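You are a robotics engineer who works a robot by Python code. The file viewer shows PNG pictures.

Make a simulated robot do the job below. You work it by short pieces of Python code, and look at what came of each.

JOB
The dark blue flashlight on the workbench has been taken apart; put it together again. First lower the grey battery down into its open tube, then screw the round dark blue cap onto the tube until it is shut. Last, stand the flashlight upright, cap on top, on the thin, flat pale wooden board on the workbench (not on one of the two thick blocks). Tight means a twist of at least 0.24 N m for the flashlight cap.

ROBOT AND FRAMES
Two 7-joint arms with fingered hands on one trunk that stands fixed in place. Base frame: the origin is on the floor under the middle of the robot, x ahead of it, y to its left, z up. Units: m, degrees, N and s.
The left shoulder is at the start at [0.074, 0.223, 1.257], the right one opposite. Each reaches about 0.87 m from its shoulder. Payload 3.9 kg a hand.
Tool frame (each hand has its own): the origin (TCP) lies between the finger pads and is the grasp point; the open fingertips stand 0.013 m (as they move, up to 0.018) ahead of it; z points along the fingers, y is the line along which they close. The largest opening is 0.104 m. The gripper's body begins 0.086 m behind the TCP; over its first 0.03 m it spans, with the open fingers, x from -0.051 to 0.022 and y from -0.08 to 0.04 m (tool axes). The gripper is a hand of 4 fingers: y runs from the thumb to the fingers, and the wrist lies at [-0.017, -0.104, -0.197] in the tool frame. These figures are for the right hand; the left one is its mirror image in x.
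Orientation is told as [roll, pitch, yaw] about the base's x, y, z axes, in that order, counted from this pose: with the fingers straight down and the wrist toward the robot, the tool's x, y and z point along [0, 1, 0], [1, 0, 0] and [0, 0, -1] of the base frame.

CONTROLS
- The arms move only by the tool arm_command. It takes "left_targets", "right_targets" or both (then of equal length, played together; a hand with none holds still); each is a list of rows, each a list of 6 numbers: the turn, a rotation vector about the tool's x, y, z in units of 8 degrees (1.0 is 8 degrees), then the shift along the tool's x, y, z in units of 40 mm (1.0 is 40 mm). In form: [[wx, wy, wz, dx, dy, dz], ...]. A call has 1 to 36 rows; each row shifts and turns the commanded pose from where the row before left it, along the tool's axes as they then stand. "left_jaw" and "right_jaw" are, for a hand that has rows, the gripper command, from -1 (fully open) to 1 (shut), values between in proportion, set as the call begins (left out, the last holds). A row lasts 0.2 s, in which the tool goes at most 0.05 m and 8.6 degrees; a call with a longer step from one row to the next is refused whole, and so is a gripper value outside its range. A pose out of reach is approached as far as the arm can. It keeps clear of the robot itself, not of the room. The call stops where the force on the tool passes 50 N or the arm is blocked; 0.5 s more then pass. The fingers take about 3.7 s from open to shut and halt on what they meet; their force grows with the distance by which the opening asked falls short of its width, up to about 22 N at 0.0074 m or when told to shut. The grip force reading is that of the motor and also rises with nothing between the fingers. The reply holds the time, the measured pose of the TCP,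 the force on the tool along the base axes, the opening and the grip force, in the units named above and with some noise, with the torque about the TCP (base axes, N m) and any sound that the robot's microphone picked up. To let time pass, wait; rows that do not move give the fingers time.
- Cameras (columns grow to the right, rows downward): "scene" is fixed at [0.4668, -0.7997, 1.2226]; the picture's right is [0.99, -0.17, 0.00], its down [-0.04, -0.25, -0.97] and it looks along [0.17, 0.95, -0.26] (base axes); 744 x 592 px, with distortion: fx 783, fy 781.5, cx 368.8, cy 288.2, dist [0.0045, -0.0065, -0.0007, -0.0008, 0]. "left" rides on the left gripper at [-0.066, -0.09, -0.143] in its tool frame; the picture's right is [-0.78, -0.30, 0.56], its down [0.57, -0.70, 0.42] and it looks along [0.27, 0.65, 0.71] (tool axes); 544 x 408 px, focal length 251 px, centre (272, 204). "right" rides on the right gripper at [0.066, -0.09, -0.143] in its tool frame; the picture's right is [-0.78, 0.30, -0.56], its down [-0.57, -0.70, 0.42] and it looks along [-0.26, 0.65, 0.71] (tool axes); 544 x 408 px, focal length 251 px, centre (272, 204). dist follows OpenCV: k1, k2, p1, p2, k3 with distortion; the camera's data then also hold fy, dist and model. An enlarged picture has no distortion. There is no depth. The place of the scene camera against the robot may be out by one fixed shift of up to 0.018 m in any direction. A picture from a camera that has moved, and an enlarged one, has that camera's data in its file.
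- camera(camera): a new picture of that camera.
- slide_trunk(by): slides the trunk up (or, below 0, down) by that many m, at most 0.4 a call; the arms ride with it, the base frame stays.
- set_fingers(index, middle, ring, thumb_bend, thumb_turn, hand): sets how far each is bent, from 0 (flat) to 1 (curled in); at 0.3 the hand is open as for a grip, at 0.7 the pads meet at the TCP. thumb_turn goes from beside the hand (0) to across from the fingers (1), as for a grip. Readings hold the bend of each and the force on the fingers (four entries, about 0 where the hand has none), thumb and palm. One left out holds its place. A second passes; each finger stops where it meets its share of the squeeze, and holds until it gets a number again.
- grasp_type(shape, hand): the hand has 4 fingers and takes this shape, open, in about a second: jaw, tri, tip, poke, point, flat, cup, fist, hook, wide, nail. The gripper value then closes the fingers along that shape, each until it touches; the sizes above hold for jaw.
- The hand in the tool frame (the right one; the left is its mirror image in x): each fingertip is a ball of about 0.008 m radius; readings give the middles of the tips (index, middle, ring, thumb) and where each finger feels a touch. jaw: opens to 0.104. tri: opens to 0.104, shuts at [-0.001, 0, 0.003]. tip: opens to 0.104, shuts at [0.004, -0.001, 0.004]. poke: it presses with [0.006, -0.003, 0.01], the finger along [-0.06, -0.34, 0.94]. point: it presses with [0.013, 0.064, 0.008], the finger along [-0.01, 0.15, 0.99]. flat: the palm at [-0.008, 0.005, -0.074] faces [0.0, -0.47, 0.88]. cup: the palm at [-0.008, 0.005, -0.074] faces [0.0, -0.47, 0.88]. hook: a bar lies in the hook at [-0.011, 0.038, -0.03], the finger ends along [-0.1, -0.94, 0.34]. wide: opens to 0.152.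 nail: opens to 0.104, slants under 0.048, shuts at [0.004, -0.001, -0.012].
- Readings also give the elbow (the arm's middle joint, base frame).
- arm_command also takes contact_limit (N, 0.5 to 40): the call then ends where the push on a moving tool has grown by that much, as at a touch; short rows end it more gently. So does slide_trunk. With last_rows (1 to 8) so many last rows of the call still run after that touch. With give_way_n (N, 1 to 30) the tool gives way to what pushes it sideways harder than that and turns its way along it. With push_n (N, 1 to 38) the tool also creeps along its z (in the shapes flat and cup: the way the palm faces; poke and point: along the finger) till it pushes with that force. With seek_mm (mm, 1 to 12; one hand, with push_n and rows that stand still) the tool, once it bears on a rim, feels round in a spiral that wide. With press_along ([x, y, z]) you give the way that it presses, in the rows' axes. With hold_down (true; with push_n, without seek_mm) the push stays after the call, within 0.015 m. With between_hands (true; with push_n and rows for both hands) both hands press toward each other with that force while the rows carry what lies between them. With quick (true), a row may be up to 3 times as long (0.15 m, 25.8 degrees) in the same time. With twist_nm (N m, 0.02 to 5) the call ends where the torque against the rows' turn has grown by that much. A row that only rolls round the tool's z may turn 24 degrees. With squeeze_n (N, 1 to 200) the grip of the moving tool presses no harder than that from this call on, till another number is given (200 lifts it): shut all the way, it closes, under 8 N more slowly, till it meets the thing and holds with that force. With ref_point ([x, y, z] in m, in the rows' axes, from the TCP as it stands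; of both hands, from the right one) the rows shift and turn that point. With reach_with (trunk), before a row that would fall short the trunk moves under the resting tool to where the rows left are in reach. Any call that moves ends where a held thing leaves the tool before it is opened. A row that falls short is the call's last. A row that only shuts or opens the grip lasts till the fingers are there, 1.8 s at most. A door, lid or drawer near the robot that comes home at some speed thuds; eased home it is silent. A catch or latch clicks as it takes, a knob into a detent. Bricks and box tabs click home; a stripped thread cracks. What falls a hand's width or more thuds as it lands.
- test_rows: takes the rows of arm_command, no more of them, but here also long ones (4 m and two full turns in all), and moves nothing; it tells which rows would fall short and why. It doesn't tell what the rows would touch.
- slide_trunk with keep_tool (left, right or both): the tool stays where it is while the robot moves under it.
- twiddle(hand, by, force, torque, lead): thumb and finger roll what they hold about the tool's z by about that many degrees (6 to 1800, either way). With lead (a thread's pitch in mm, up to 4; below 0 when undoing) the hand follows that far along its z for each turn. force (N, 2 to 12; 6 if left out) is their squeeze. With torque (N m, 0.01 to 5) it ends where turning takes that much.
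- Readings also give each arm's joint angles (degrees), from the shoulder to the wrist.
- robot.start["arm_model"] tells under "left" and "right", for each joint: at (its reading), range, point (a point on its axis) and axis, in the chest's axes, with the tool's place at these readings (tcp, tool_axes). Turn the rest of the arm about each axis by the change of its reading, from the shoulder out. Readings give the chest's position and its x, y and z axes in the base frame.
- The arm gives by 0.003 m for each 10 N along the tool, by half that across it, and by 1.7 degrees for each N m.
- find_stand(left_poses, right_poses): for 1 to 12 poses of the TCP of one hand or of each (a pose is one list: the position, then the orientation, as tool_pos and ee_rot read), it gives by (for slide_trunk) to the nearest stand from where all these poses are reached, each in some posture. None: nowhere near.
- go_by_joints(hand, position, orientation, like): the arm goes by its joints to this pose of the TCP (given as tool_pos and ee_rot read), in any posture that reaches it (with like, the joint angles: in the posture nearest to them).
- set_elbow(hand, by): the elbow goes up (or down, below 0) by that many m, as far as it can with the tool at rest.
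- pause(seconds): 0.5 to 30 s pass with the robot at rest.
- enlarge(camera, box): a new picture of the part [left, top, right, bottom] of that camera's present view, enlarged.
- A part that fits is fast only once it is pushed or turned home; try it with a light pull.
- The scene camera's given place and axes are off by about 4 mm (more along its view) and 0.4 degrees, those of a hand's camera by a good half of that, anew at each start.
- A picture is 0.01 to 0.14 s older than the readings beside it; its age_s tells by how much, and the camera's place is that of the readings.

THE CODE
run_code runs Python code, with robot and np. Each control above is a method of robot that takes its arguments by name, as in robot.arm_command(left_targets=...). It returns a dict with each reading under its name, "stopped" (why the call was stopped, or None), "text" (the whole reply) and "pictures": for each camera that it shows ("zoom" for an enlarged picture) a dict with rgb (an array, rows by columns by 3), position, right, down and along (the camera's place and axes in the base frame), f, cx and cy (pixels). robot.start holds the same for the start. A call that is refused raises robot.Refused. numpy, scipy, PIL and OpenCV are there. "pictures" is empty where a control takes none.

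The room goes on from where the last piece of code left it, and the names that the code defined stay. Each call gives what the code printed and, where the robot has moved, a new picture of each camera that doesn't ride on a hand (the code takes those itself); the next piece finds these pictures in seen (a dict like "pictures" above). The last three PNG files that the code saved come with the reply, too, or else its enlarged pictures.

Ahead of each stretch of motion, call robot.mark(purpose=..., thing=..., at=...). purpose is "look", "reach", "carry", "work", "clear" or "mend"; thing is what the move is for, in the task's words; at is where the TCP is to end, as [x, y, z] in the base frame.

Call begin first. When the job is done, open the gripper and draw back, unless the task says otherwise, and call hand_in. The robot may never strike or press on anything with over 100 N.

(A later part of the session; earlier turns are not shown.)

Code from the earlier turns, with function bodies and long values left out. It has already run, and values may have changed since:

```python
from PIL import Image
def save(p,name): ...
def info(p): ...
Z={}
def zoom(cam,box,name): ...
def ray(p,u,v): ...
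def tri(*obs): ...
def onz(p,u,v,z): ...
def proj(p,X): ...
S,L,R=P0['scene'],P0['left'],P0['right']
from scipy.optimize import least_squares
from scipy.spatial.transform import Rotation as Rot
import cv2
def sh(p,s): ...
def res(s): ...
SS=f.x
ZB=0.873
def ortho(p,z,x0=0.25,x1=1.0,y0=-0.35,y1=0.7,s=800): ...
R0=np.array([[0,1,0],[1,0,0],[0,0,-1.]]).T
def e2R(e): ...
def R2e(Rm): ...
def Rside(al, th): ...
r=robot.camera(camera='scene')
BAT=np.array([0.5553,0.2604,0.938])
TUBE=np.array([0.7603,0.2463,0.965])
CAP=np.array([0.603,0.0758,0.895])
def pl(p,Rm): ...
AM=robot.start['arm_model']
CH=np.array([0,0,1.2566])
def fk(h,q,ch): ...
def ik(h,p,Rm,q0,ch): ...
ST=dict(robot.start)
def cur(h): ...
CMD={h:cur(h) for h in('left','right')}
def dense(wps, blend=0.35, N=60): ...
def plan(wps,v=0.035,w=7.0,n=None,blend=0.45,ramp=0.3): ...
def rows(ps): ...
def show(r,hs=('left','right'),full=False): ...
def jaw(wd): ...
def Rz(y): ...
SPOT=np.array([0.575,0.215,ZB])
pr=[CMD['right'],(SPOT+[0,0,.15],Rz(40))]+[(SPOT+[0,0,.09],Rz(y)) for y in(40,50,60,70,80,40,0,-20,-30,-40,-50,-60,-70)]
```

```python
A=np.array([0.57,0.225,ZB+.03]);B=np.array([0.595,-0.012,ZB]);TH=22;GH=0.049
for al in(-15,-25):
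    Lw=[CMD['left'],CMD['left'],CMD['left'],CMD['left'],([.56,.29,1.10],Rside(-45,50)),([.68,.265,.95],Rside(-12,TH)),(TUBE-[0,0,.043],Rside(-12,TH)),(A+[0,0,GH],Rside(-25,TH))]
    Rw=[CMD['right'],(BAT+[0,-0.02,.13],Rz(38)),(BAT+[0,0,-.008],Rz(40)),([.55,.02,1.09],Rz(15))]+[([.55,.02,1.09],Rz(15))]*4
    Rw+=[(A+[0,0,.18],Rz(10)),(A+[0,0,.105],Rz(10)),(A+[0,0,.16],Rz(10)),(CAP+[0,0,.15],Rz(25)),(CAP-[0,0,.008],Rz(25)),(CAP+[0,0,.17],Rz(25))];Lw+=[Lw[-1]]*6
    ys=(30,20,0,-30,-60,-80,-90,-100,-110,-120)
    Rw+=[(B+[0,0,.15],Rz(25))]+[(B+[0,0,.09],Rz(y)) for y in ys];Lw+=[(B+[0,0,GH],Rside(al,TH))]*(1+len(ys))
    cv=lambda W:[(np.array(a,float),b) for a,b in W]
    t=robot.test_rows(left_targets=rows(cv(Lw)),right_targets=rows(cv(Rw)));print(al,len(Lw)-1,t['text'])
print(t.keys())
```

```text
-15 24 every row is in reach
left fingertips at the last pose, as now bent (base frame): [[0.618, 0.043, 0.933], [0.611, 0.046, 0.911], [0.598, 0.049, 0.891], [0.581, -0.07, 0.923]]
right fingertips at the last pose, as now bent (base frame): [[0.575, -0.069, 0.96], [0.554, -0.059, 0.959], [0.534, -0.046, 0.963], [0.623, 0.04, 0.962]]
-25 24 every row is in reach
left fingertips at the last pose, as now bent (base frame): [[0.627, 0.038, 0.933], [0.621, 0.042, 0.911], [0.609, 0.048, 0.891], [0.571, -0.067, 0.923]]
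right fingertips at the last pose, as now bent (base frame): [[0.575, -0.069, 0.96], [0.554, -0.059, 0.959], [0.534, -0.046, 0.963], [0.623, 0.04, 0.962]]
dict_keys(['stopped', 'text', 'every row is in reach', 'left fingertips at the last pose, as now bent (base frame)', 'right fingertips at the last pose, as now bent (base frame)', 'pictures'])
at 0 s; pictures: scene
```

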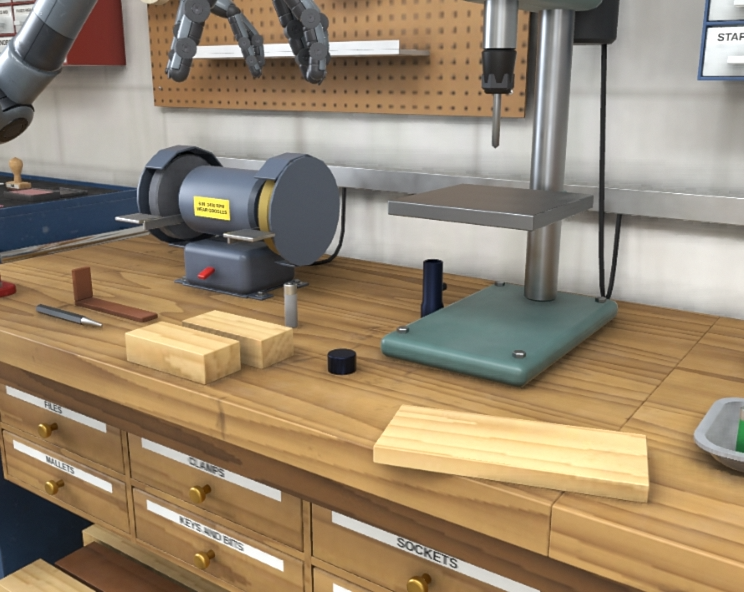

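```python
def move(left=None,right=None,v=0.035,w=7.0,n=None,blend=0.45,ramp=0.3,test=True,quiet=False,**kw):
    W={h:[CMD[h]]+[(np.array(a,float),b) for a,b in x] for h,x in(('left',left),('right',right)) if x is not None}
    if n is None:n=max(len(plan(x,v,w,None,blend,ramp))-1 for x in W.values())
    Ps={h:plan(x,v,w,n,blend,ramp) for h,x in W.items()}
    args={h+'_targets':rows(p) for h,p in Ps.items()}
    if test:
        t=robot.test_rows(**args)
        if 'every row is in reach' not in t['text']: print(t['text']);raise RuntimeError('short')
    r=robot.arm_command(**args,**kw);show(r,() if quiet else tuple(W))
    for h in W:
        CMD[h]=Ps[h][-1] if r['stopped'] is None else cur(h)
        p,Rm=cur(h);print('  err',h,((p-Ps[h][-1][0])*1000).round(1),Rot.from_matrix(Rm@Ps[h][-1][1].T).as_rotvec(degrees=True).round(2),'n',n)
    return r
def mark(p,t,at): robot.mark(purpose=p,thing=t,at=[float(x) for x in at])
def cam(c,name):
    p=robot.camera(camera=c)['pictures'][c];Z[name]=p;save(p,name+'.png');return p
mark('reach','grey battery',BAT-[0,0,.008])
r=robot.grasp_type(shape='tri',hand='right');show(r,('right',))
r=move(right=[(BAT+[-.005,-0.02,.16],Rz(36)),(BAT+[0,0,.045],Rz(40))],right_jaw=jaw(0.05),v=0.04)
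cam('right','r1');cam('left','l1');
```

```text
t 0.9 stopped: None {'chest position': [0.0002, -0.0012, 1.2566]}
  right {'tool_pos': [0.4981, -0.068, 1.2303], 'ee_rot': [0.0, -0.1, -0.1], 'wrist_force': [0.2, 0.4, -0.4], 'moment': [0.01, -0.04, 0.01], 'width': 0.1039, 'gripper_force': 0.1, 'shape': 'tri', 'bend': [0.3, 0.3, 0.93, 0.3, 0.98], 'finger forces': [0.0, 0.1, 0.0, 0.0, 0.0, 0.1], 'fingertips': [[0.0128, 0.059, 0.0034], [-0.0113, 0.0597, 0.0038], [-0.03, -0.0075, -0.0512], [0.0, -0.06, 0.0014]], 'joint angles': [77.6, 58.2, -38.9, 111.4, -111.8, 101.8, -119.4], 'elbow': [0.3193, -0.3955, 1.2992]}
t 4.5 stopped: None {"right joints allow a turn about the tool's z of": [50.0, -10.0], 'chest position': [0.0004, -0.0, 1.2585]}
  right {'tool_pos': [0.5533, 0.2598, 0.9823], 'ee_rot': [-0.2, 0.2, 39.9], 'wrist_force': [0.4, 0.2, 0.6], 'moment': [0.02, 0.02, 0.0], 'width': 0.0497, 'gripper_force': 0.1, 'shape': 'tri', 'bend': [0.51, 0.51, 0.95, 0.51, 1.0], 'finger forces': [0.1, 0.1, 0.0, 0.0, 0.0, 0.1], 'fingertips': [[0.0106, 0.0325, 0.0043], [-0.011, 0.0337, 0.0042], [-0.03, -0.0064, -0.0543], [0.0, -0.0336, 0.0028]], 'joint angles': [77.4, 2.5, -62.9, 54.5, -127.0, 57.6, -152.0], 'elbow': [0.3595, -0.1366, 1.1962]}
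  err right [-2.  -0.6 -0.7] [-0.28  0.02 -0.1 ] n 16
at 4 s; pictures: scene, r1.png, l1.png
```

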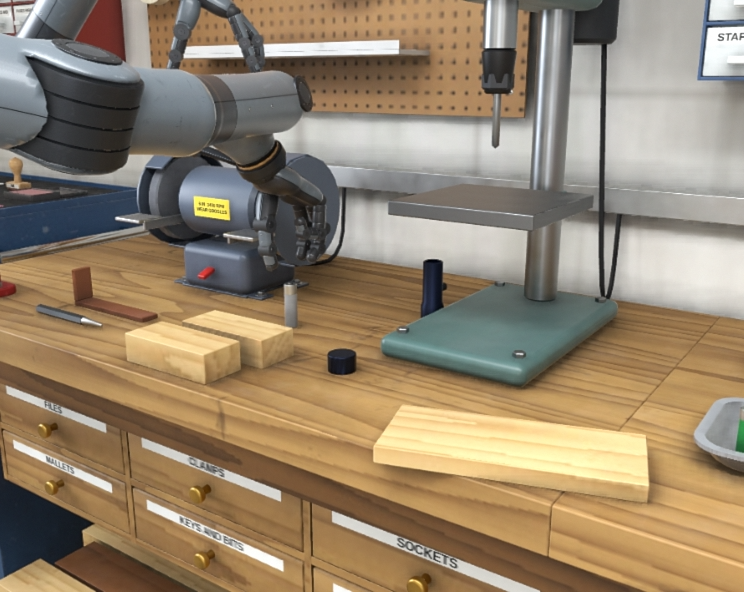

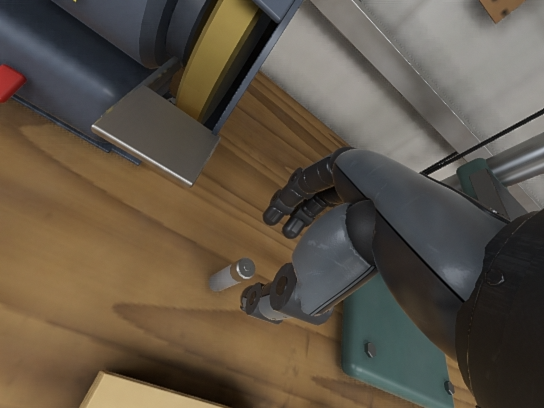

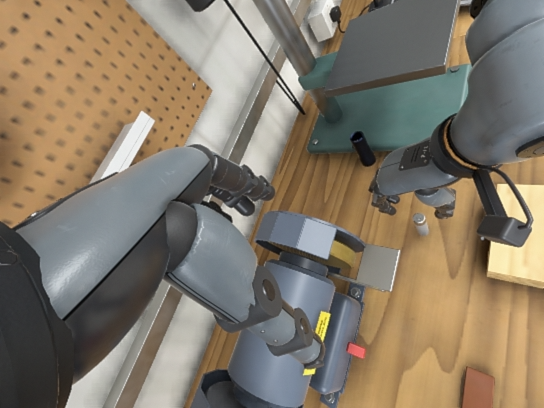

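```python
p=zoom('right',[195,190,355,330],'r_bat1');zoom('right',[200,245,280,305],'r_bat2');zoom('scene',[230,180,370,335],'s_bat1')
def tips(h):
    p,Rm=cur(h);return p+np.array(ST[h+'_fingertips'])@Rm.T
def circ(c,r,ax=(0,0,1),n=48):
    ax=np.array(ax,float);ax/=np.linalg.norm(ax);a=np.cross(ax,[1,0.1,0]);a/=np.linalg.norm(a);b=np.cross(ax,a);t=np.linspace(0,2*np.pi,n)[:,None]
    return np.array(c)+r*(a*np.cos(t)+b*np.sin(t))
def over(name,circs=(),balls=()):
    p=sh(Z[name],SS);im=np.ascontiguousarray(np.asarray(p['rgb']).astype('uint8')).copy()
    for c in circs: cv2.polylines(im,[(proj(p,c)*16).astype('int32')],False,(0,255,0),1,cv2.LINE_AA,4)
    for b in balls:
        d=b-np.array(p['position']);cv2.polylines(im,[(proj(p,circ(b,.008,d))*16).astype('int32')],False,(255,0,0),1,cv2.LINE_AA,4)
    Image.fromarray(im).save(name+'.png')
for nm in('r_bat1','r_bat2','s_bat1'): over(nm,[circ(BAT,.0092),circ([*BAT[:2],ZB],.0092)],tips('right')[[0,1,3]])
```

```text
r_bat1 (408, 544, 3) {'position': [0.4432, 0.2551, 1.1259], 'right': [0.7256, -0.4031, 0.5577], 'down': [-0.1719, -0.8909, -0.4204], 'along': [0.6664, 0.209, -0.7158], 'f': 732.7, 'cx': 263.3, 'cy': 40.8, 'age_s': 0.04}
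r_bat2 (408, 544, 3) {'position': [0.4432, 0.2551, 1.1259], 'right': [0.7256, -0.4031, 0.5577], 'down': [-0.1719, -0.8909, -0.4204], 'along': [0.6664, 0.209, -0.7158], 'f': 1709.7, 'cx': 489.6, 'cy': -278.8, 'age_s': 0.04}
s_bat1 (590, 744, 3) {'position': [0.4668, -0.7997, 1.2226], 'right': [0.9852, -0.1715, 0.0], 'down': [-0.0438, -0.2517, -0.9668], 'along': [0.1658, 0.9525, -0.2555], 'f': 2976.0, 'cx': 633.1, 'cy': 411.8, 'age_s': 0.102}
at 4 s; pictures: r_bat1.png, r_bat2.png, s_bat1.png
```

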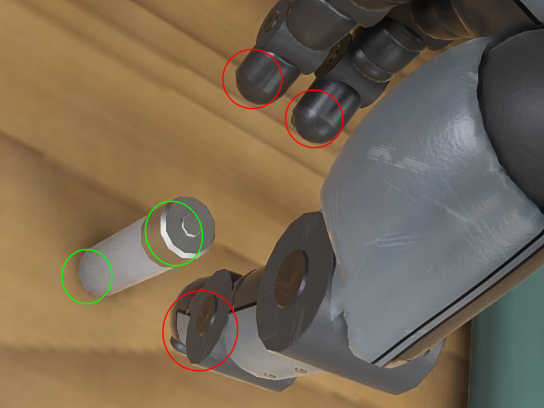

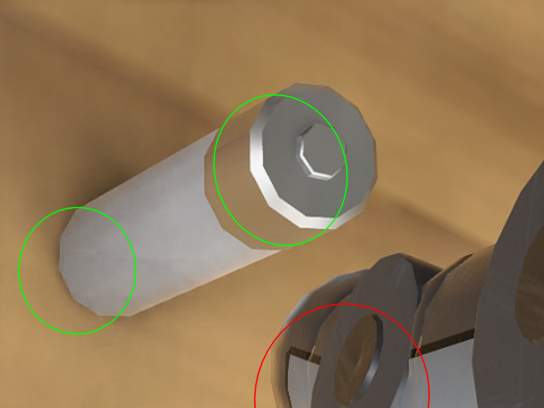

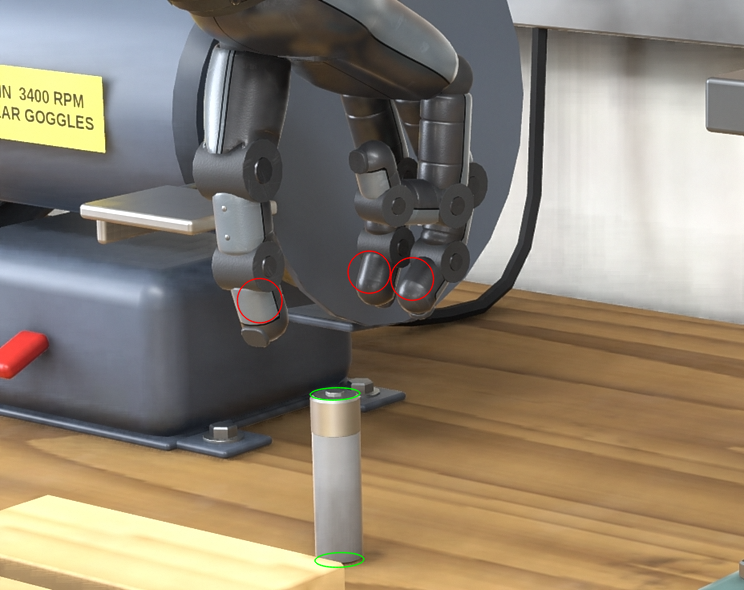

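```python
zoom('right',[80,75,240,195],'r_rest');zoom('left',[345,180,465,300],'l_rest');zoom('scene',[215,205,335,300],'s_rest')
```

```text
r_rest (408, 544, 3) {'position': [0.4432, 0.2551, 1.1259], 'right': [0.7256, -0.4031, 0.5577], 'down': [-0.1719, -0.8909, -0.4204], 'along': [0.6664, 0.209, -0.7158], 'f': 854.8, 'cx': 652.8, 'cy': 438.6, 'age_s': 0.04}
l_rest (408, 544, 3) {'position': [0.373, 0.3258, 1.3778], 'right': [-0.2949, -0.7768, -0.5565], 'down': [-0.7009, 0.5717, -0.4265], 'along': [0.6495, 0.2643, -0.7129], 'f': 854.8, 'cx': -180.2, 'cy': 81.6, 'age_s': 0.042}
s_rest (590, 744, 3) {'position': [0.4668, -0.7997, 1.2226], 'right': [0.9852, -0.1715, 0.0], 'down': [-0.0438, -0.2517, -0.9668], 'along': [0.1658, 0.9525, -0.2555], 'f': 4854.6, 'cx': 953.2, 'cy': 516.4, 'age_s': 0.102}
at 4 s; pictures: r_rest.png, l_rest.png, s_rest.png
```

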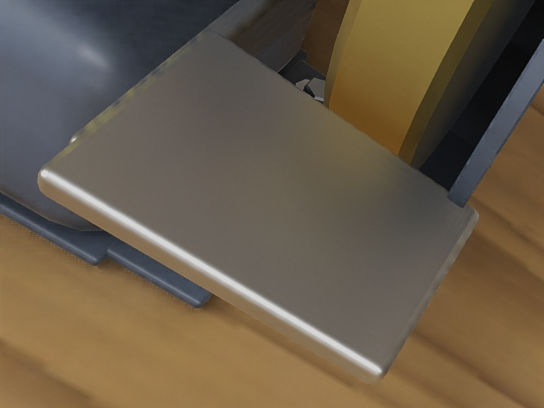

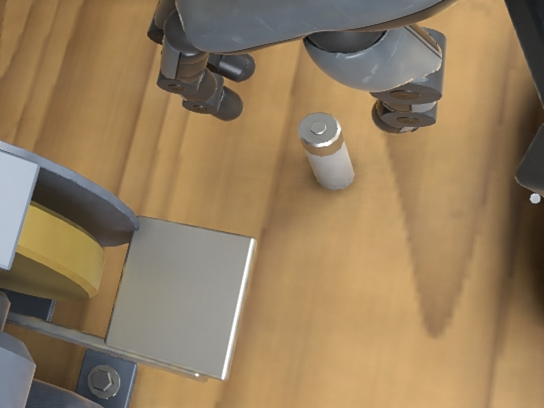

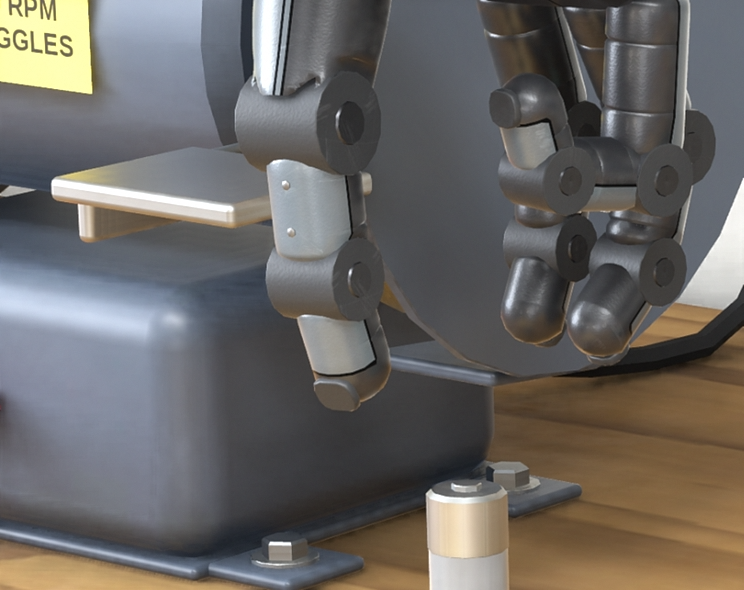

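```python
zoom('right',[335,320,415,380],'r_bolt');zoom('left',[400,100,480,160],'l_bolt');zoom('scene',[375,300,545,390],'s_bolt')
```

```text
r_bolt (408, 544, 3) {'position': [0.4432, 0.2551, 1.1259], 'right': [0.7256, -0.4031, 0.5577], 'down': [-0.1719, -0.8909, -0.4204], 'along': [0.6664, 0.209, -0.7158], 'f': 1709.7, 'cx': -428.4, 'cy': -788.8, 'age_s': 0.04}
l_bolt (408, 544, 3) {'position': [0.373, 0.3258, 1.3778], 'right': [-0.2949, -0.7768, -0.5565], 'down': [-0.7009, 0.5717, -0.4265], 'along': [0.6495, 0.2643, -0.7129], 'f': 1709.7, 'cx': -870.4, 'cy': 707.2, 'age_s': 0.042}
s_bolt (590, 744, 3) {'position': [0.4668, -0.7997, 1.2226], 'right': [0.9852, -0.1715, 0.0], 'down': [-0.0438, -0.2517, -0.9668], 'along': [0.1658, 0.9525, -0.2555], 'f': 3424.2, 'cx': -27.1, 'cy': 45.9, 'age_s': 0.102}
at 4 s; pictures: r_bolt.png, l_bolt.png, s_bolt.png
```

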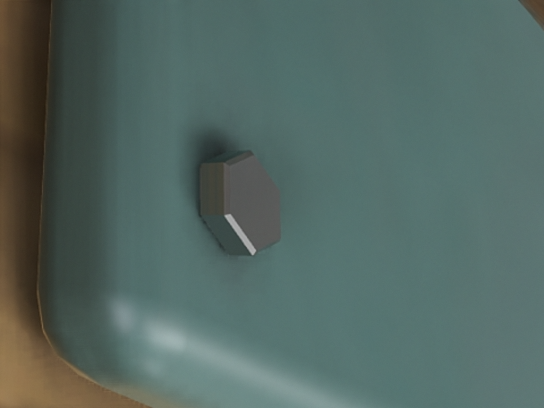

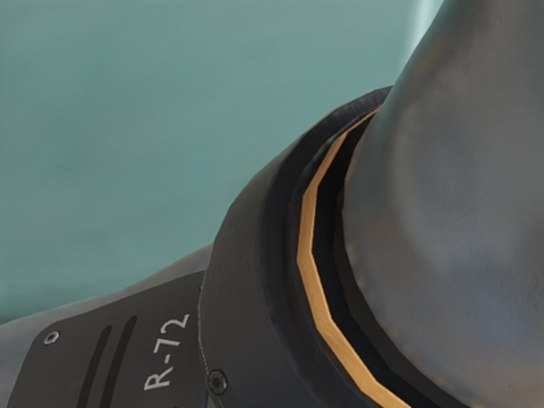

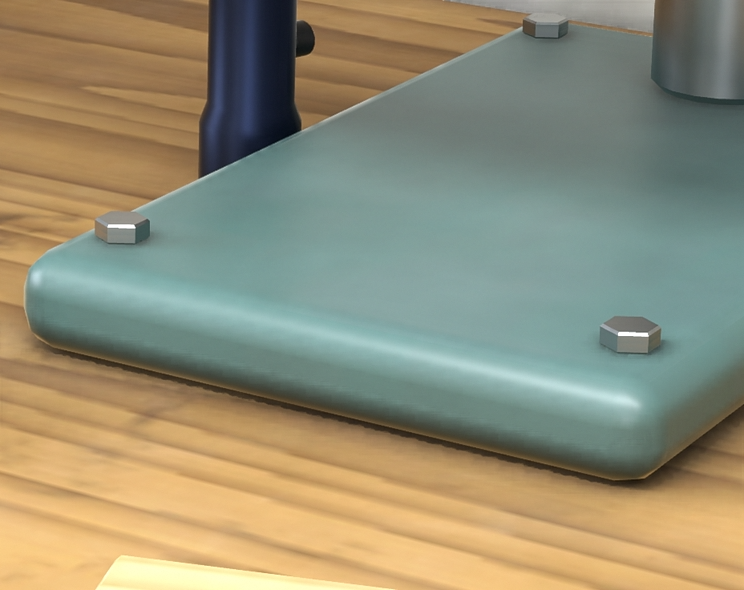

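```python
Z['S']=S;Z['L']=L;Z['R']=R
OBS={'tube':[('s_tube',360,106),('l_tube',219.5,137),('r_tube',267,101)],
'bat':[('s_bat',337,131),('l_bat',260.5,153),('r_bat2',324,150),('l_rest',318.5,127)],
'cap':[('s_cap',349,245),('l_cap',286,180),('r_cap',269.5,180)],
'bolt1':[('s_bolt',122.5,218),('L',443,132),('R',132,169),('r_bolt',254,201)],
'bolt2':[('s_bolt',630,325),('L',453,70),('R',209,169)],
'rest1':[('r_rest',381,371),('l_rest',254,240),('s_rest',231,207)],
'rest2':[('r_rest',44,173),('l_rest',224,377),('s_rest',54,180)],
'b1':[('S',402,405),('r_board',88,203)],'b2':[('S',374,446),('r_board',182,353)],
'blk':[('s_gr',509,434),('l_gr',463,25),('R',63,217)],
'blk2':[('s_gr',339,393),('l_gr',448,174),('r1',103,372)],
'idx':[('s_rest',532,316),('l_rest',228,106),('r_bat1',259,81)],
'mid':[('s_rest',599,326),('l_rest',241,67),('r_bat1',317,119)]}
T1=tips('right');KN={'idx':T1[0],'mid':T1[1]}
CAL={'s':np.zeros(6),'l':np.zeros(6),'r':np.zeros(6)}
def cal(name,C=None):
    C=C or CAL;p=Z[name];c=C[name[0].lower()];M=np.array([p['right'],p['down'],p['along']]).T
    q=dict(p);q['position']=np.array(p['position'])+M@c[:3];M2=M@Rot.from_rotvec(c[3:]).as_matrix()
    q['right'],q['down'],q['along']=M2.T;return q
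def BA():
    global CAL,PT
    ks=list(OBS);x0=np.r_[np.zeros(18),np.concatenate([tri(*[(sh(Z[n],SS),u,v) for n,u,v in OBS[k]])[0] if len(OBS[k])>1 else KN[k] for k in ks])]
    def f(x):
        C={'s':x[:6],'l':x[6:12],'r':x[12:18]};X=x[18:].reshape(-1,3);out=[x[:3]/.012,x[3:6]/.006,x[6:9]/.002,x[9:12]/.0035,x[12:15]/.002,x[15:18]/.0035]
        for k,P in zip(ks,X):
            for n,u,v in OBS[k]:
                o_,d=ray(cal(n,C),u,v);dist=np.linalg.norm(P-o_);s=np.hypot(dist*1.0/Z[n]['f'],.0003 if n[0] in'sS' else .0006)
                out.append(np.cross(P-o_,d)/s)
            if k in KN: out.append((P-KN[k])/.001)
        return np.concatenate(out)
    s=least_squares(f,x0,x_scale=.003);x=s.x;CAL={'s':x[:6],'l':x[6:12],'r':x[12:18]};PT=dict(zip(ks,x[18:].reshape(-1,3)))
    print('cost',s.cost);[print(k,(v[:3]*1000).round(1),np.degrees(v[3:]).round(2)) for k,v in CAL.items()]
    for k in ks:print(k,PT[k].round(4),(PT[k]-KN[k]).round(4) if k in KN else '')
BA()
def T(*ob): return tri(*[(cal(n),u,v) for n,u,v in ob])
for nm,(u,v),k,r_ in [('s_bat',(345,464),'bat',.008),('s_cap',(351,406),'cap',.0175)]:
    o_,d=ray(cal(nm),u,v);h=np.linalg.norm((PT[k]-o_)[:2])-r_;print(nm,o_+d*h/np.linalg.norm(d[:2]))
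```

```text
cost 8.753660433401576
s [10.5  2.5  2. ] [-0.11  0.16  0.15]
l [ 0.2 -1.2  1.8] [ 0.07 -0.02  0.06]
r [-2.  -0.5 -4.3] [0.15 0.03 0.16]
tube [0.7555 0.2474 0.9716] 
bat [0.5541 0.2611 0.946 ] 
cap [0.6002 0.0794 0.9025] 
bolt1 [0.6845 0.122  0.9167] 
bolt2 [0.797  0.011  0.9155] 
rest1 [0.5055 0.3167 1.0001] 
rest2 [0.4652 0.357  1.0001] 
b1 [ 0.6405 -0.074   0.8979] 
b2 [ 0.5955 -0.1596  0.8975] 
blk [0.5469 0.1395 0.9174] 
blk2 [0.4492 0.2382 0.9186] 
idx [0.572  0.2889 0.9776] [ 0.0006  0.0001 -0.0003]
mid [0.5858 0.2733 0.978 ] [-0.0004  0.0003 -0.    ]
s_bat [0.5531148  0.25313736 0.88227296]
s_cap [0.59781015 0.06204828 0.88134627]
at 4 s; pictures: none, as the robot has not moved
```

```python
ZB=0.8815;BAT=np.array([*PT['bat'][:2],0.9445]);TUBE=PT['tube'].copy();CAP=PT['cap'].copy()
def over(name,circs=(),balls=()):
    p=cal(name);im=np.ascontiguousarray(np.asarray(p['rgb']).astype('uint8')).copy()
    for c in circs: cv2.polylines(im,[(proj(p,c)*16).astype('int32')],False,(0,255,0),1,cv2.LINE_AA,4)
    for b in balls:
        d=b-np.array(p['position']);cv2.polylines(im,[(proj(p,circ(b,.0075,d))*16).astype('int32')],False,(255,0,0),1,cv2.LINE_AA,4)
    Image.fromarray(im).save(name+'.png')
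def sync(*hs):
    for h in hs: CMD[h]=cur(h)
sync('right')
g=BAT+[0,0,-.006]-Rz(40)@[-.001,.002,0]
mark('reach','grey battery',g)
r=move(right=[(g,Rz(40))],v=0.016,right_jaw=jaw(0.032))
zoom('right',[215,190,335,310],'r_g');zoom('scene',[245,245,345,335],'s_g');zoom('left',[385,195,455,255],'l_g')
for nm in('r_g','s_g','l_g'): over(nm,[circ(BAT,.0092)],tips('right')[[0,1,3]])
```

```text
t 5.8 stopped: None {"right joints allow a turn about the tool's z of": [40.0, -10.0], 'chest position': [0.0005, 0.0003, 1.256]}
  right {'tool_pos': [0.5522, 0.2616, 0.9392], 'ee_rot': [0.2, 0.0, 40.3], 'wrist_force': [-0.4, 0.2, -0.3], 'moment': [0.0, 0.03, 0.0], 'width': 0.0326, 'gripper_force': 0.1, 'shape': 'tri', 'bend': [0.58, 0.58, 0.95, 0.57, 1.0], 'finger forces': [0.1, 0.0, 0.0, 0.0, 0.0, 0.0], 'fingertips': [[0.0095, 0.0229, 0.0044], [-0.0103, 0.0232, 0.0047], [-0.03, -0.0064, -0.0543], [-0.0006, -0.0239, 0.002]], 'joint angles': [73.9, 0.8, -64.5, 52.1, -129.2, 53.4, -152.6], 'elbow': [0.3532, -0.1323, 1.178]}
  err right [0.3 1.  0.7] [0.15 0.13 0.3 ] n 4
r_g (408, 544, 3) {'position': [0.4408, 0.2544, 1.0813], 'right': [0.7278, -0.4015, 0.556], 'down': [-0.1638, -0.889, -0.4275], 'along': [0.6659, 0.2201, -0.7129], 'f': 854.8, 'cx': 261.8, 'cy': 47.6, 'age_s': 0.032}
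s_g (590, 744, 3) {'position': [0.4668, -0.7997, 1.2226], 'right': [0.9852, -0.1715, 0.0], 'down': [-0.0438, -0.2517, -0.9668], 'along': [0.1658, 0.9525, -0.2555], 'f': 5124.5, 'cx': 854.8, 'cy': 283.2, 'age_s': 0.094}
l_g (408, 544, 3) {'position': [0.3731, 0.3259, 1.3777], 'right': [-0.295, -0.7768, -0.5564], 'down': [-0.7009, 0.5717, -0.4265], 'along': [0.6494, 0.2641, -0.713], 'f': 1709.7, 'cx': -734.4, 'cy': 61.2, 'age_s': 0.034}
at 6 s; pictures: scene, r_g.png, s_g.png, l_g.png
```

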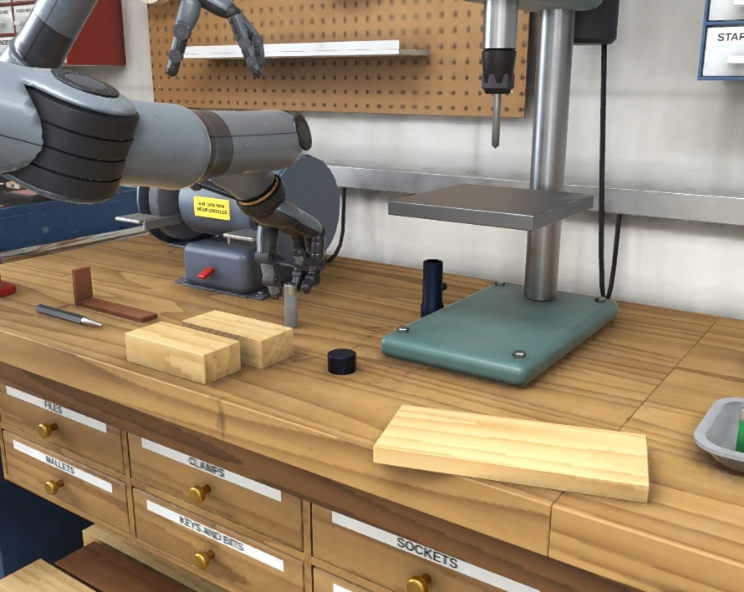

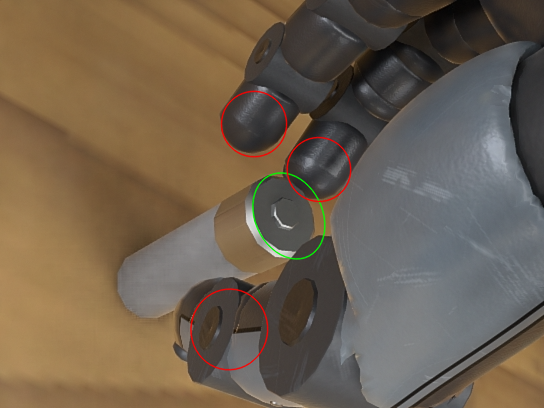

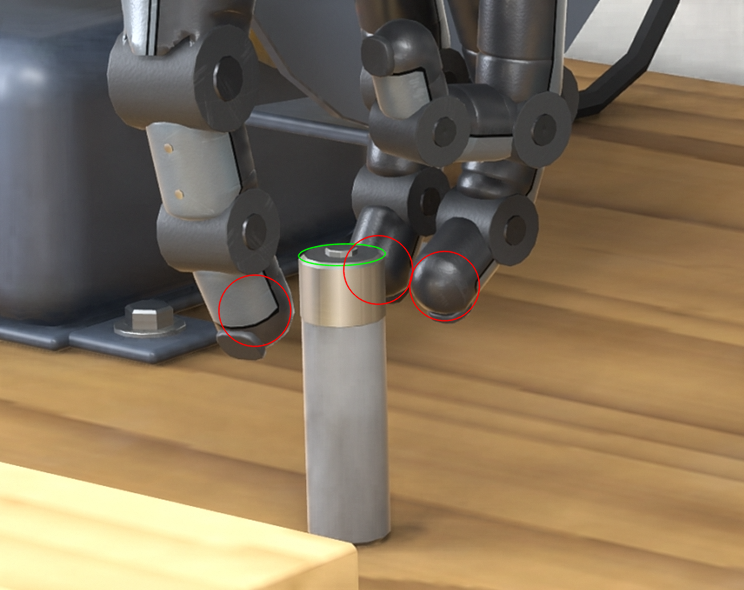

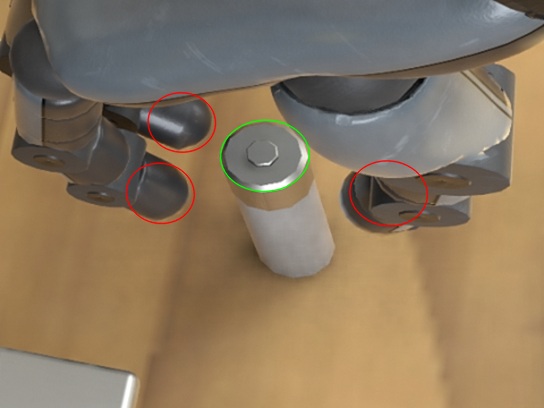

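```python
Z0=[[0,0,0,0,0,0]]
r=robot.arm_command(right_targets=Z0*2,right_jaw=1,squeeze_n=7.5);show(r,('right',))
zoom('right',[215,190,335,310],'r_g');zoom('scene',[245,245,345,335],'s_g');zoom('left',[385,195,455,255],'l_g')
for nm in('r_g','s_g','l_g'): over(nm,[circ(BAT,.0092)],tips('right')[[0,1,3]])
```

```text
t 7.7 stopped: None {"right joints allow a turn about the tool's z of": [40.0, -10.0], 'chest position': [0.0006, 0.0002, 1.256]}
  right {'tool_pos': [0.5519, 0.2615, 0.937], 'ee_rot': [0.3, -0.1, 40.3], 'wrist_force': [-0.7, -0.3, 0.0], 'mean force': [0.07, -0.05, 0.12], 'moment': [-0.03, 0.02, 0.0], 'width': 0.0101, 'gripper_force': 7.3, 'shape': 'tri', 'bend': [0.68, 0.68, 0.99, 0.64, 1.0], 'finger forces': [3.5, 3.6, 0.0, 0.0, 7.1, 0.0], 'fingertips': [[0.0083, 0.011, 0.0031], [-0.0108, 0.0113, 0.0041], [-0.03, -0.0063, -0.0605], [0.0002, -0.0159, 0.0035]], 'touch': [[0.0037, 0.0059, 0.0034], [-0.009, 0.0045, 0.0041], None, [-0.001, -0.009, 0.0021]], 'joint angles': [73.9, 1.0, -64.6, 52.3, -129.2, 53.4, -152.5], 'elbow': [0.3537, -0.1375, 1.1815]}
r_g (408, 544, 3) {'position': [0.4404, 0.2522, 1.0812], 'right': [0.7278, -0.4024, 0.5553], 'down': [-0.1651, -0.8887, -0.4278], 'along': [0.6657, 0.2197, -0.7132], 'f': 854.8, 'cx': 261.8, 'cy': 47.6, 'age_s': 0.029}
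s_g (590, 744, 3) {'position': [0.4668, -0.7997, 1.2226], 'right': [0.9852, -0.1715, 0.0], 'down': [-0.0438, -0.2517, -0.9668], 'along': [0.1658, 0.9525, -0.2555], 'f': 5124.5, 'cx': 854.8, 'cy': 283.2, 'age_s': 0.058}
l_g (408, 544, 3) {'position': [0.3731, 0.3258, 1.3778], 'right': [-0.295, -0.7768, -0.5564], 'down': [-0.7009, 0.5717, -0.4265], 'along': [0.6494, 0.2641, -0.7131], 'f': 1709.7, 'cx': -734.4, 'cy': 61.2, 'age_s': 0.031}
at 8 s; pictures: scene, r_g.png, s_g.png, l_g.png
```

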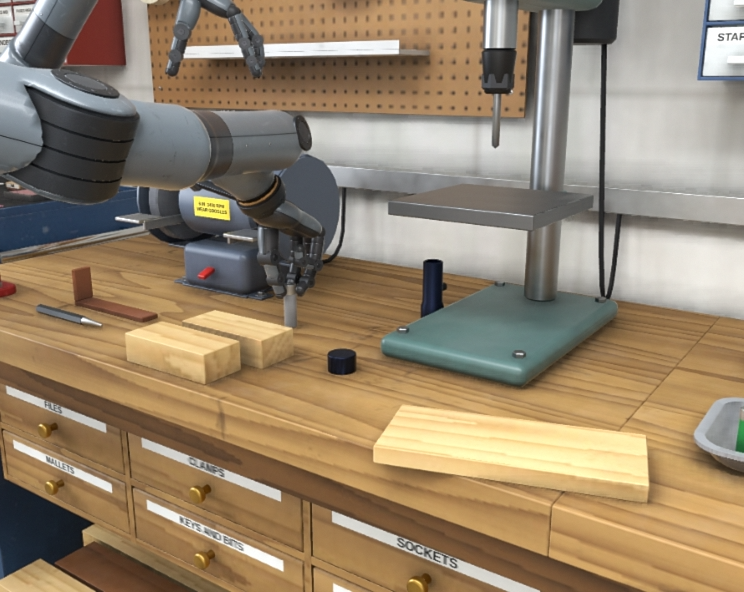

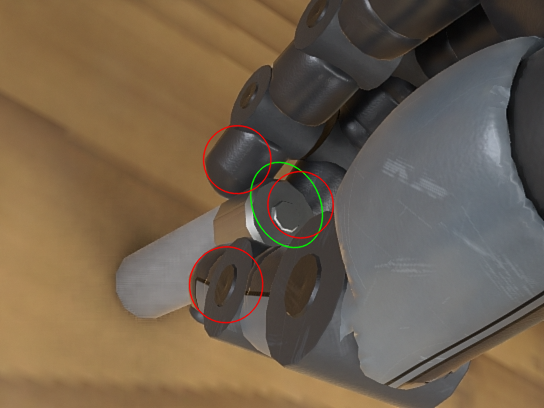

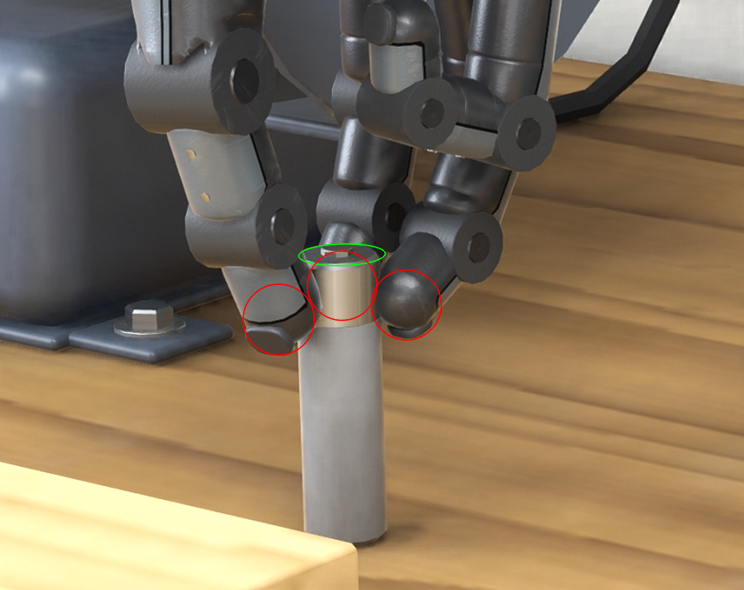

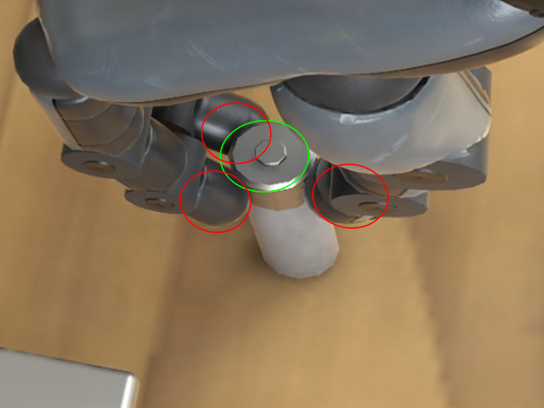

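```python
print('switch',T(('s_tube',444,271),('l_tube',196,200))[0]-TUBE)
def uv(P): P=np.asarray(P);return np.stack([(P[...,0]+P[...,1])/2**.5,(P[...,1]-P[...,0])/2**.5,P[...,2]],-1)
print('table',uv(T(('S',388,201),('L',445,68),('R',140,116))[0]),uv(T(('S',461,184),('L',326,88),('R',120,22))[0]),'tube',uv(TUBE),'rest',uv(PT['rest1']),'bolt',uv(PT['bolt1']),'blk',uv(PT['blk']),uv(PT['blk2']))
print('blocks',[uv(onz(cal('s_gr'),u,v,.918)).round(3) for u,v in [(441,461),(393,461),(143,443),(317,491)]])
BOX={'table':([.553,-.575,1.06],[.745,-.380,1.083]),'dbase':([.545,-.58,.88],[.88,-.375,.917]),'rest':([.58,-.135,.98],[.64,-.07,1.001]),'guard':([.63,-.13,.93],[.82,.2,1.112]),'gbase':([.61,-.07,.88],[.8,.13,.97]),
'blocks':([.345,-.29,.88],[.487,-.147,.919]),'chuck':([.62,-.51,1.13],[.68,-.45,1.3]),'head':([.57,-.55,1.28],[.9,-.40,1.6]),'bench':([.325,-2,.5],[1,2,ZB])}
def hs(h,wd=.05):
    a=wd/2;s=[[x,a+.008,.004,.008] for x in(.01,-.011)]+[[x,a+.02,-.01,.011] for x in(.011,-.011)]+[[x,a*.7+.028,-.032,.012] for x in(.012,-.011)]
    s+=[[-.033,.02,-.025,.012],[-.031,0,-.033,.012]]+[[x,.028,-.08,.015] for x in(.012,-.011,-.035)]+[[x,y,z,.024] for x in(0,-.028) for y,z in((-.01,-.1),(-.04,-.115))]
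    s+=[[0,-a-.008,.003,.009],[0,-a-.016,-.018,.014],[0,-a*.6-.03,-.05,.018],[0,-.045,-.08,.022],[-.017,-.063,-.143,.033],[-.017,-.085,-.172,.038],[-.017,-.104,-.197,.047],[.07,-.098,-.152,.032]]
    s=np.array(s)
    if h=='left':s[:,0]*=-1
    return s
def sph(h,pose,wd=.05): s=hs(h,wd);return pose[0]+s[:,:3]@pose[1].T,s[:,3]
def clear(h,ps,wd=.05):
    out={}
    for k,(lo,hi) in BOX.items():
        best=(9,)
        for i,ps_ in enumerate(ps):
            c,r_=sph(h,ps_,wd);c=uv(c);d=np.linalg.norm(c-np.clip(c,lo,hi),axis=1)-r_
            best=min(best,(round(float(d.min()),3),i,int(d.argmin())))
        if best[0]<.06:out[k]=best
    return out
def between(pl,pr,wl=.03,wr=.05):
    best=(9,)
    for i,(a,b) in enumerate(zip(pl,pr)):
        c,r_=sph('left',a,wl);e,s=sph('right',b,wr);d=np.linalg.norm(c[:,None]-e[None],axis=2)-r_[:,None]-s[None]
        best=min(best,(round(float(d.min()),3),i,tuple(int(x) for x in np.unravel_index(d.argmin(),d.shape))))
    return best
RG=Rside(-8,20);G=np.array([TUBE[0],TUBE[1],0.930])-RG@[0,0,.003]
PRE=G-RG[:,2]*.06+[0,0,.008]
sync('left','right')
Lw=[([.53,.27,1.12],Rside(-45,50)),(G-RG[:,2]*.15+[0,-.025,.035],Rside(-10,24)),(PRE,RG)]
Rw=[(CMD['right'][0]+[0,-.005,.09],Rz(38)),([.565,.055,1.10],Rz(15))]
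pl_=plan([CMD['left']]+Lw,v=.04,w=7.5);pr=plan([CMD['right']]+Rw,n=len(pl_)-1)
print(len(pl_),clear('left',pl_,.065),clear('right',pr,.015),between(pl_,pr,.08,.02),clear('left',[(G,RG)],.06))
A=np.array([.575,.205,ZB+.02]);B=np.array([.595,-.008,ZB]);GH=G[2]-ZB
print('cap pick',between([(A+[0,0,GH],Rside(-22,20))],[(CAP-[0,0,.008],Rz(38))]),clear('left',[(A+[0,0,GH],Rside(-22,20))],.03))
for y in(40,10,-10):print('ins',y,between([(A+[0,0,GH],Rside(-22,20))],[(A+[0,0,.103],Rz(y))]),clear('right',[(A+[0,0,z],Rz(y)) for z in(.1,.13,.16)],.04))
pp=[(B+[0,0,.088],Rz(y)) for y in range(30,-121,-10)]
print('B',clear('left',[(B+[0,0,GH],Rside(-18,20))],.03),clear('right',pp),[between([(B+[0,0,GH],Rside(-18,20))],[x]) for x in pp])
```

```text
switch [ 0.02251588  0.01217018 -0.04166816]
table [ 0.55635162 -0.38183766  1.0772    ] [ 0.73751237 -0.3853732   1.082     ] tube [ 0.70916725 -0.35924864  0.97156816] rest [ 0.58137817 -0.13354635  1.00005475] bolt [ 0.57025034 -0.39771676  0.91666116] blk [ 0.48535978 -0.28804461  0.91741739] [ 0.4860666  -0.14921258  0.91856117]
blocks [array([ 0.426, -0.29 ,  0.918]), array([ 0.411, -0.268,  0.918]), array([ 0.354, -0.129,  0.918]), array([ 0.353, -0.269,  0.918])]
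24 {'dbase': (0.046, 23, 15), 'rest': (0.028, 17, 10), 'guard': (0.02, 12, 5), 'blocks': (0.045, 23, 21), 'bench': (0.044, 23, 6)} {'table': (0.057, 14, 6), 'rest': (0.048, 0, 8), 'guard': (0.056, 0, 8), 'bench': (0.043, 0, 1)} (-0.026, 14, (22, 22)) {'table': (0.028, 0, 22), 'dbase': (0.004, 0, 15), 'blocks': (0.02, 0, 21), 'bench': (0.015, 0, 6)}
cap pick (0.038, 0, (22, 22)) {'rest': (0.041, 0, 9), 'blocks': (0.019, 0, 13), 'bench': (0.035, 0, 6)}
ins 40 (0.019, 0, (2, 0)) {}
ins 10 (0.017, 0, (17, 15)) {'table': (0.059, 0, 10)}
ins -10 (0.022, 0, (17, 15)) {'guard': (0.056, 0, 22)}
B {'blocks': (0.029, 0, 13), 'bench': (0.015, 0, 6)} {'table': (0.01, 13, 22), 'chuck': (0.055, 14, 22)} [(0.007, 0, (17, 15)), (0.007, 0, (17, 15)), (0.008, 0, (17, 15)), (0.011, 0, (17, 15)), (0.015, 0, (17, 15)), (0.015, 0, (8, 16)), (0.012, 0, (8, 16)), (0.009, 0, (4, 15)), (0.004, 0, (4, 15)), (0.0, 0, (4, 15)), (-0.002, 0, (4, 15)), (-0.002, 0, (4, 15)), (0.001, 0, (4, 15)), (0.002, 0, (2, 15)), (0.003, 0, (2, 15)), (0.005, 0, (2, 15))]
at 8 s; pictures: none, as the robot has not moved
```

```python
def hs(h,wd=.05):
    a=wd/2;s=[[x,a+.008,.004,.008] for x in(.01,-.011)]+[[x,a+.021,-.008,.011] for x in(.011,-.011)]+[[x,a*.55+.045,-.036,.011] for x in(.012,-.011)]
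    s+=[[-.033,.016,-.035,.012],[-.031,-.011,-.036,.012]]+[[x,.028,-.08,.015] for x in(.012,-.011,-.035)]+[[x,y,z,.024] for x in(0,-.028) for y,z in((-.01,-.1),(-.04,-.115))]
    s+=[[0,-a-.008,.003,.009],[0,-a-.016,-.018,.014],[0,-a*.6-.03,-.05,.018],[0,-.04,-.08,.022],[-.017,-.063,-.143,.033],[-.017,-.085,-.172,.038],[-.017,-.104,-.197,.047],[.07,-.098,-.152,.032]]
    s=np.array(s)
    if h=='left':s[:,0]*=-1
    return s
def pad(ps,before,n): ps=[ps[0]]*before+list(ps);return ps+[ps[-1]]*(n+1-len(ps))
def play(Ps,test=True,**kw):
    args={h+'_targets':rows(p) for h,p in Ps.items()}
    if test:
        t=robot.test_rows(**args)
        if 'every row is in reach' not in t['text']: print(t['text']);raise RuntimeError('short')
    r=robot.arm_command(**args,**kw);show(r,tuple(Ps))
    for h in Ps:
        CMD[h]=cur(h);p,Rm=cur(h);print('  err',h,((p-Ps[h][-1][0])*1000).round(1),Rot.from_matrix(Rm@Ps[h][-1][1].T).as_rotvec(degrees=True).round(2))
    return r
RG=Rside(-8,20);G=np.array([TUBE[0],TUBE[1],0.9265])-RG@[0,0,.003]
PRE=G-RG[:,2]*.06+[0,0,.005]
Lw=[([.50,.25,1.14],Rside(-50,55)),(G-RG[:,2]*.16+[0,-.035,.035],Rside(-14,26)),(PRE,RG)]
Rw=[(CMD['right'][0]+[0,-.005,.08],Rz(38)),([.565,.04,1.10],Rz(20))]
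pl_=plan([CMD['left']]+Lw,v=.04,w=7.5,ramp=.25);pr=plan([CMD['right']]+Rw,v=.035)
n=len(pl_)-1+5;pl_=pad(pl_,5,n);pr=pad(pr,0,n)
print(n,clear('left',pl_,.065),clear('right',pr,.015),between(pl_,pr,.08,.02),clear('left',[(G,RG)],.055))
print(robot.test_rows(left_targets=rows(pl_),right_targets=rows(pr))['text'])
q=np.array(AM['left']['at'])
for ps in pl_[5::3]+[(G,RG)]:
    q,e,pts=ik('left',ps[0],ps[1],q,CH);print(ps[0].round(3),q.round(),'elb',pts[3].round(2),'wr',pts[5].round(3))
```

```text
26 {'dbase': (0.042, 26, 15), 'rest': (0.032, 21, 10), 'guard': (0.03, 17, 5), 'blocks': (0.038, 26, 21), 'bench': (0.041, 26, 6)} {'table': (0.047, 9, 5), 'rest': (0.048, 0, 8), 'guard': (0.056, 0, 8), 'bench': (0.043, 0, 1)} (0.057, 18, (22, 22)) {'table': (0.029, 0, 22), 'dbase': (0.0, 0, 15), 'blocks': (0.017, 0, 21), 'bench': (0.015, 0, 6)}
every row is in reach
left fingertips at the last pose, as now bent (base frame): [[0.712, 0.313, 0.964], [0.705, 0.315, 0.942], [0.694, 0.316, 0.921], [0.69, 0.196, 0.954]]
right fingertips at the last pose, as now bent (base frame): [[0.572, 0.051, 1.098], [0.578, 0.033, 1.098], [0.568, 0.009, 1.162], [0.549, 0.034, 1.099]]
[0.463 0.391 1.235] [   8.   73.   30.  128.   76. -100.   31.] elb [0.12 0.5  1.19] wr [0.359 0.408 1.432]
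[0.468 0.374 1.223] [  5.  72.  29. 131.  75. -96.  39.] elb [0.11 0.5  1.19] wr [0.357 0.395 1.416]
[0.481 0.324 1.19 ] [  2.  68.  23. 139.  64. -90.  62.] elb [0.1  0.49 1.16] wr [0.349 0.355 1.368]
[0.501 0.272 1.147] [  15.   14.    7.  142.   11. -108.   54.] elb [0.18 0.29 0.99] wr [0.343 0.301 1.302]
[0.539 0.244 1.094] [  2.   5.  -8. 137. -13. -83.  74.] elb [0.11 0.24 0.97] wr [0.352 0.248 1.215]
[0.594 0.238 1.032] [ -4.  -1. -13. 117. -40. -57. 107.] elb [0.08 0.21 0.97] wr [0.39  0.196 1.114]
[0.67  0.249 0.972] [  6.   1. -10.  90. -58. -47. 141.] elb [0.13 0.22 0.97] wr [0.466 0.178 1.029]
[0.697 0.256 0.953] [ 11.   2. -10.  80. -63. -45. 151.] elb [0.16 0.23 0.98] wr [0.494 0.179 1.005]
[0.753 0.248 0.928] [ 23.   4. -10.  61. -67. -43. 163.] elb [0.21 0.23 1.  ] wr [0.55  0.171 0.979]
at 8 s; pictures: scene
```

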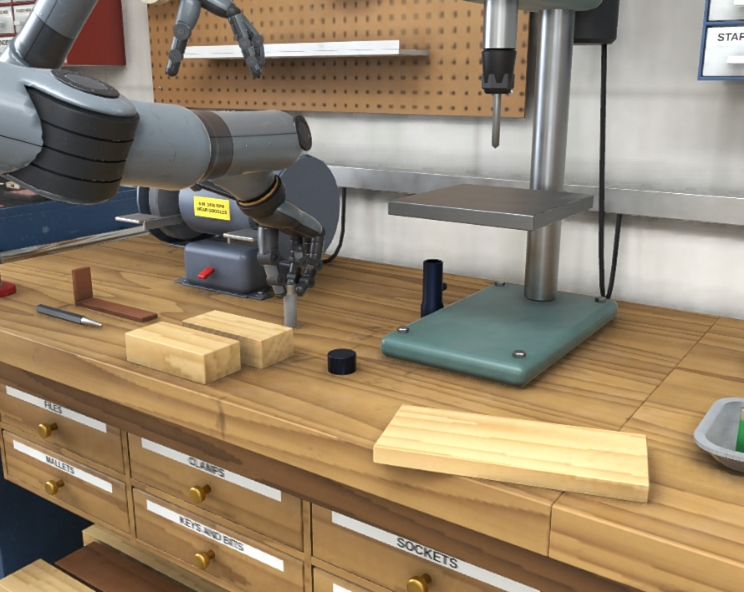

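```python
mark('reach','flashlight tube',G)
r=robot.grasp_type(shape='tri',hand='left');show(r,())
r=play({'left':pl_,'right':pr},left_jaw=jaw(0.056))
cam('left','l2');zoom('scene',[230,130,480,380],'s2');
```

```text
t 8.6 stopped: None {'chest position': [0.0005, 0.0002, 1.256]}
t 15.2 stopped: None {"left joints allow a turn about the tool's z of": [240.0, -110.0], "right joints allow a turn about the tool's z of": [130.0, -30.0], 'the left forearm leant on something, up to 32 N': '', 'chest position': [-0.0053, -0.0018, 1.2569], 'hardest press of base, trunk or arm so far': '32 N'}
  left {'tool_pos': [0.6948, 0.2526, 0.9632], 'ee_rot': [-70.9, -0.1, 81.9], 'wrist_force': [0.4, 0.1, -0.1], 'moment': [0.02, 0.0, -0.02], 'width': 0.0556, 'gripper_force': 0.1, 'shape': 'tri', 'bend': [0.49, 0.48, 0.95, 0.49, 1.0], 'finger forces': [0.0, 0.0, 0.1, 0.0, 0.0, 0.0], 'fingertips': [[-0.0097, 0.0354, 0.0039], [0.012, 0.0358, 0.0038], [0.0297, -0.0066, -0.0548], [0.0003, -0.0361, 0.003]], 'joint angles': [12.9, 12.3, -19.5, 81.1, -55.3, -52.4, 157.3], 'elbow': [0.1675, 0.272, 0.9861]}
  right {'tool_pos': [0.566, 0.038, 1.1022], 'ee_rot': [0.0, -0.2, 19.9], 'wrist_force': [0.1, -0.6, -0.9], 'moment': [0.02, -0.01, 0.02], 'width': 0.009, 'gripper_force': 6.9, 'shape': 'tri', 'bend': [0.68, 0.68, 1.0, 0.65, 1.0], 'finger forces': [4.0, 3.3, 0.0, 0.0, 6.9, 0.0], 'fingertips': [[0.0083, 0.011, 0.0031], [-0.0108, 0.0113, 0.0041], [-0.0306, -0.0036, -0.0642], [0.0007, -0.0158, 0.0029]], 'touch': [[0.0042, 0.0062, 0.0037], [-0.0083, 0.0054, 0.0043], None, [-0.0007, -0.0107, 0.0039]], 'joint angles': [73.8, 41.6, -54.1, 94.8, -121.9, 77.2, -135.3], 'elbow': [0.3558, -0.327, 1.2419]}
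  err left [-2.1 -3.1 10.2] [-0.03 -0.91 -0.1 ]
  err right [ 1.  -2.   2.2] [ 0.07 -0.19 -0.1 ]
s2 (590, 744, 3) {'position': [0.4668, -0.7997, 1.2226], 'right': [0.9852, -0.1715, 0.0], 'down': [-0.0438, -0.2517, -0.9668], 'along': [0.1658, 0.9525, -0.2555], 'f': 1845.0, 'cx': 404.3, 'cy': 373.2, 'age_s': 0.054}
at 15 s; hardest press of base, trunk or arm so far: 32 N; pictures: scene, l2.png, s2.png
```

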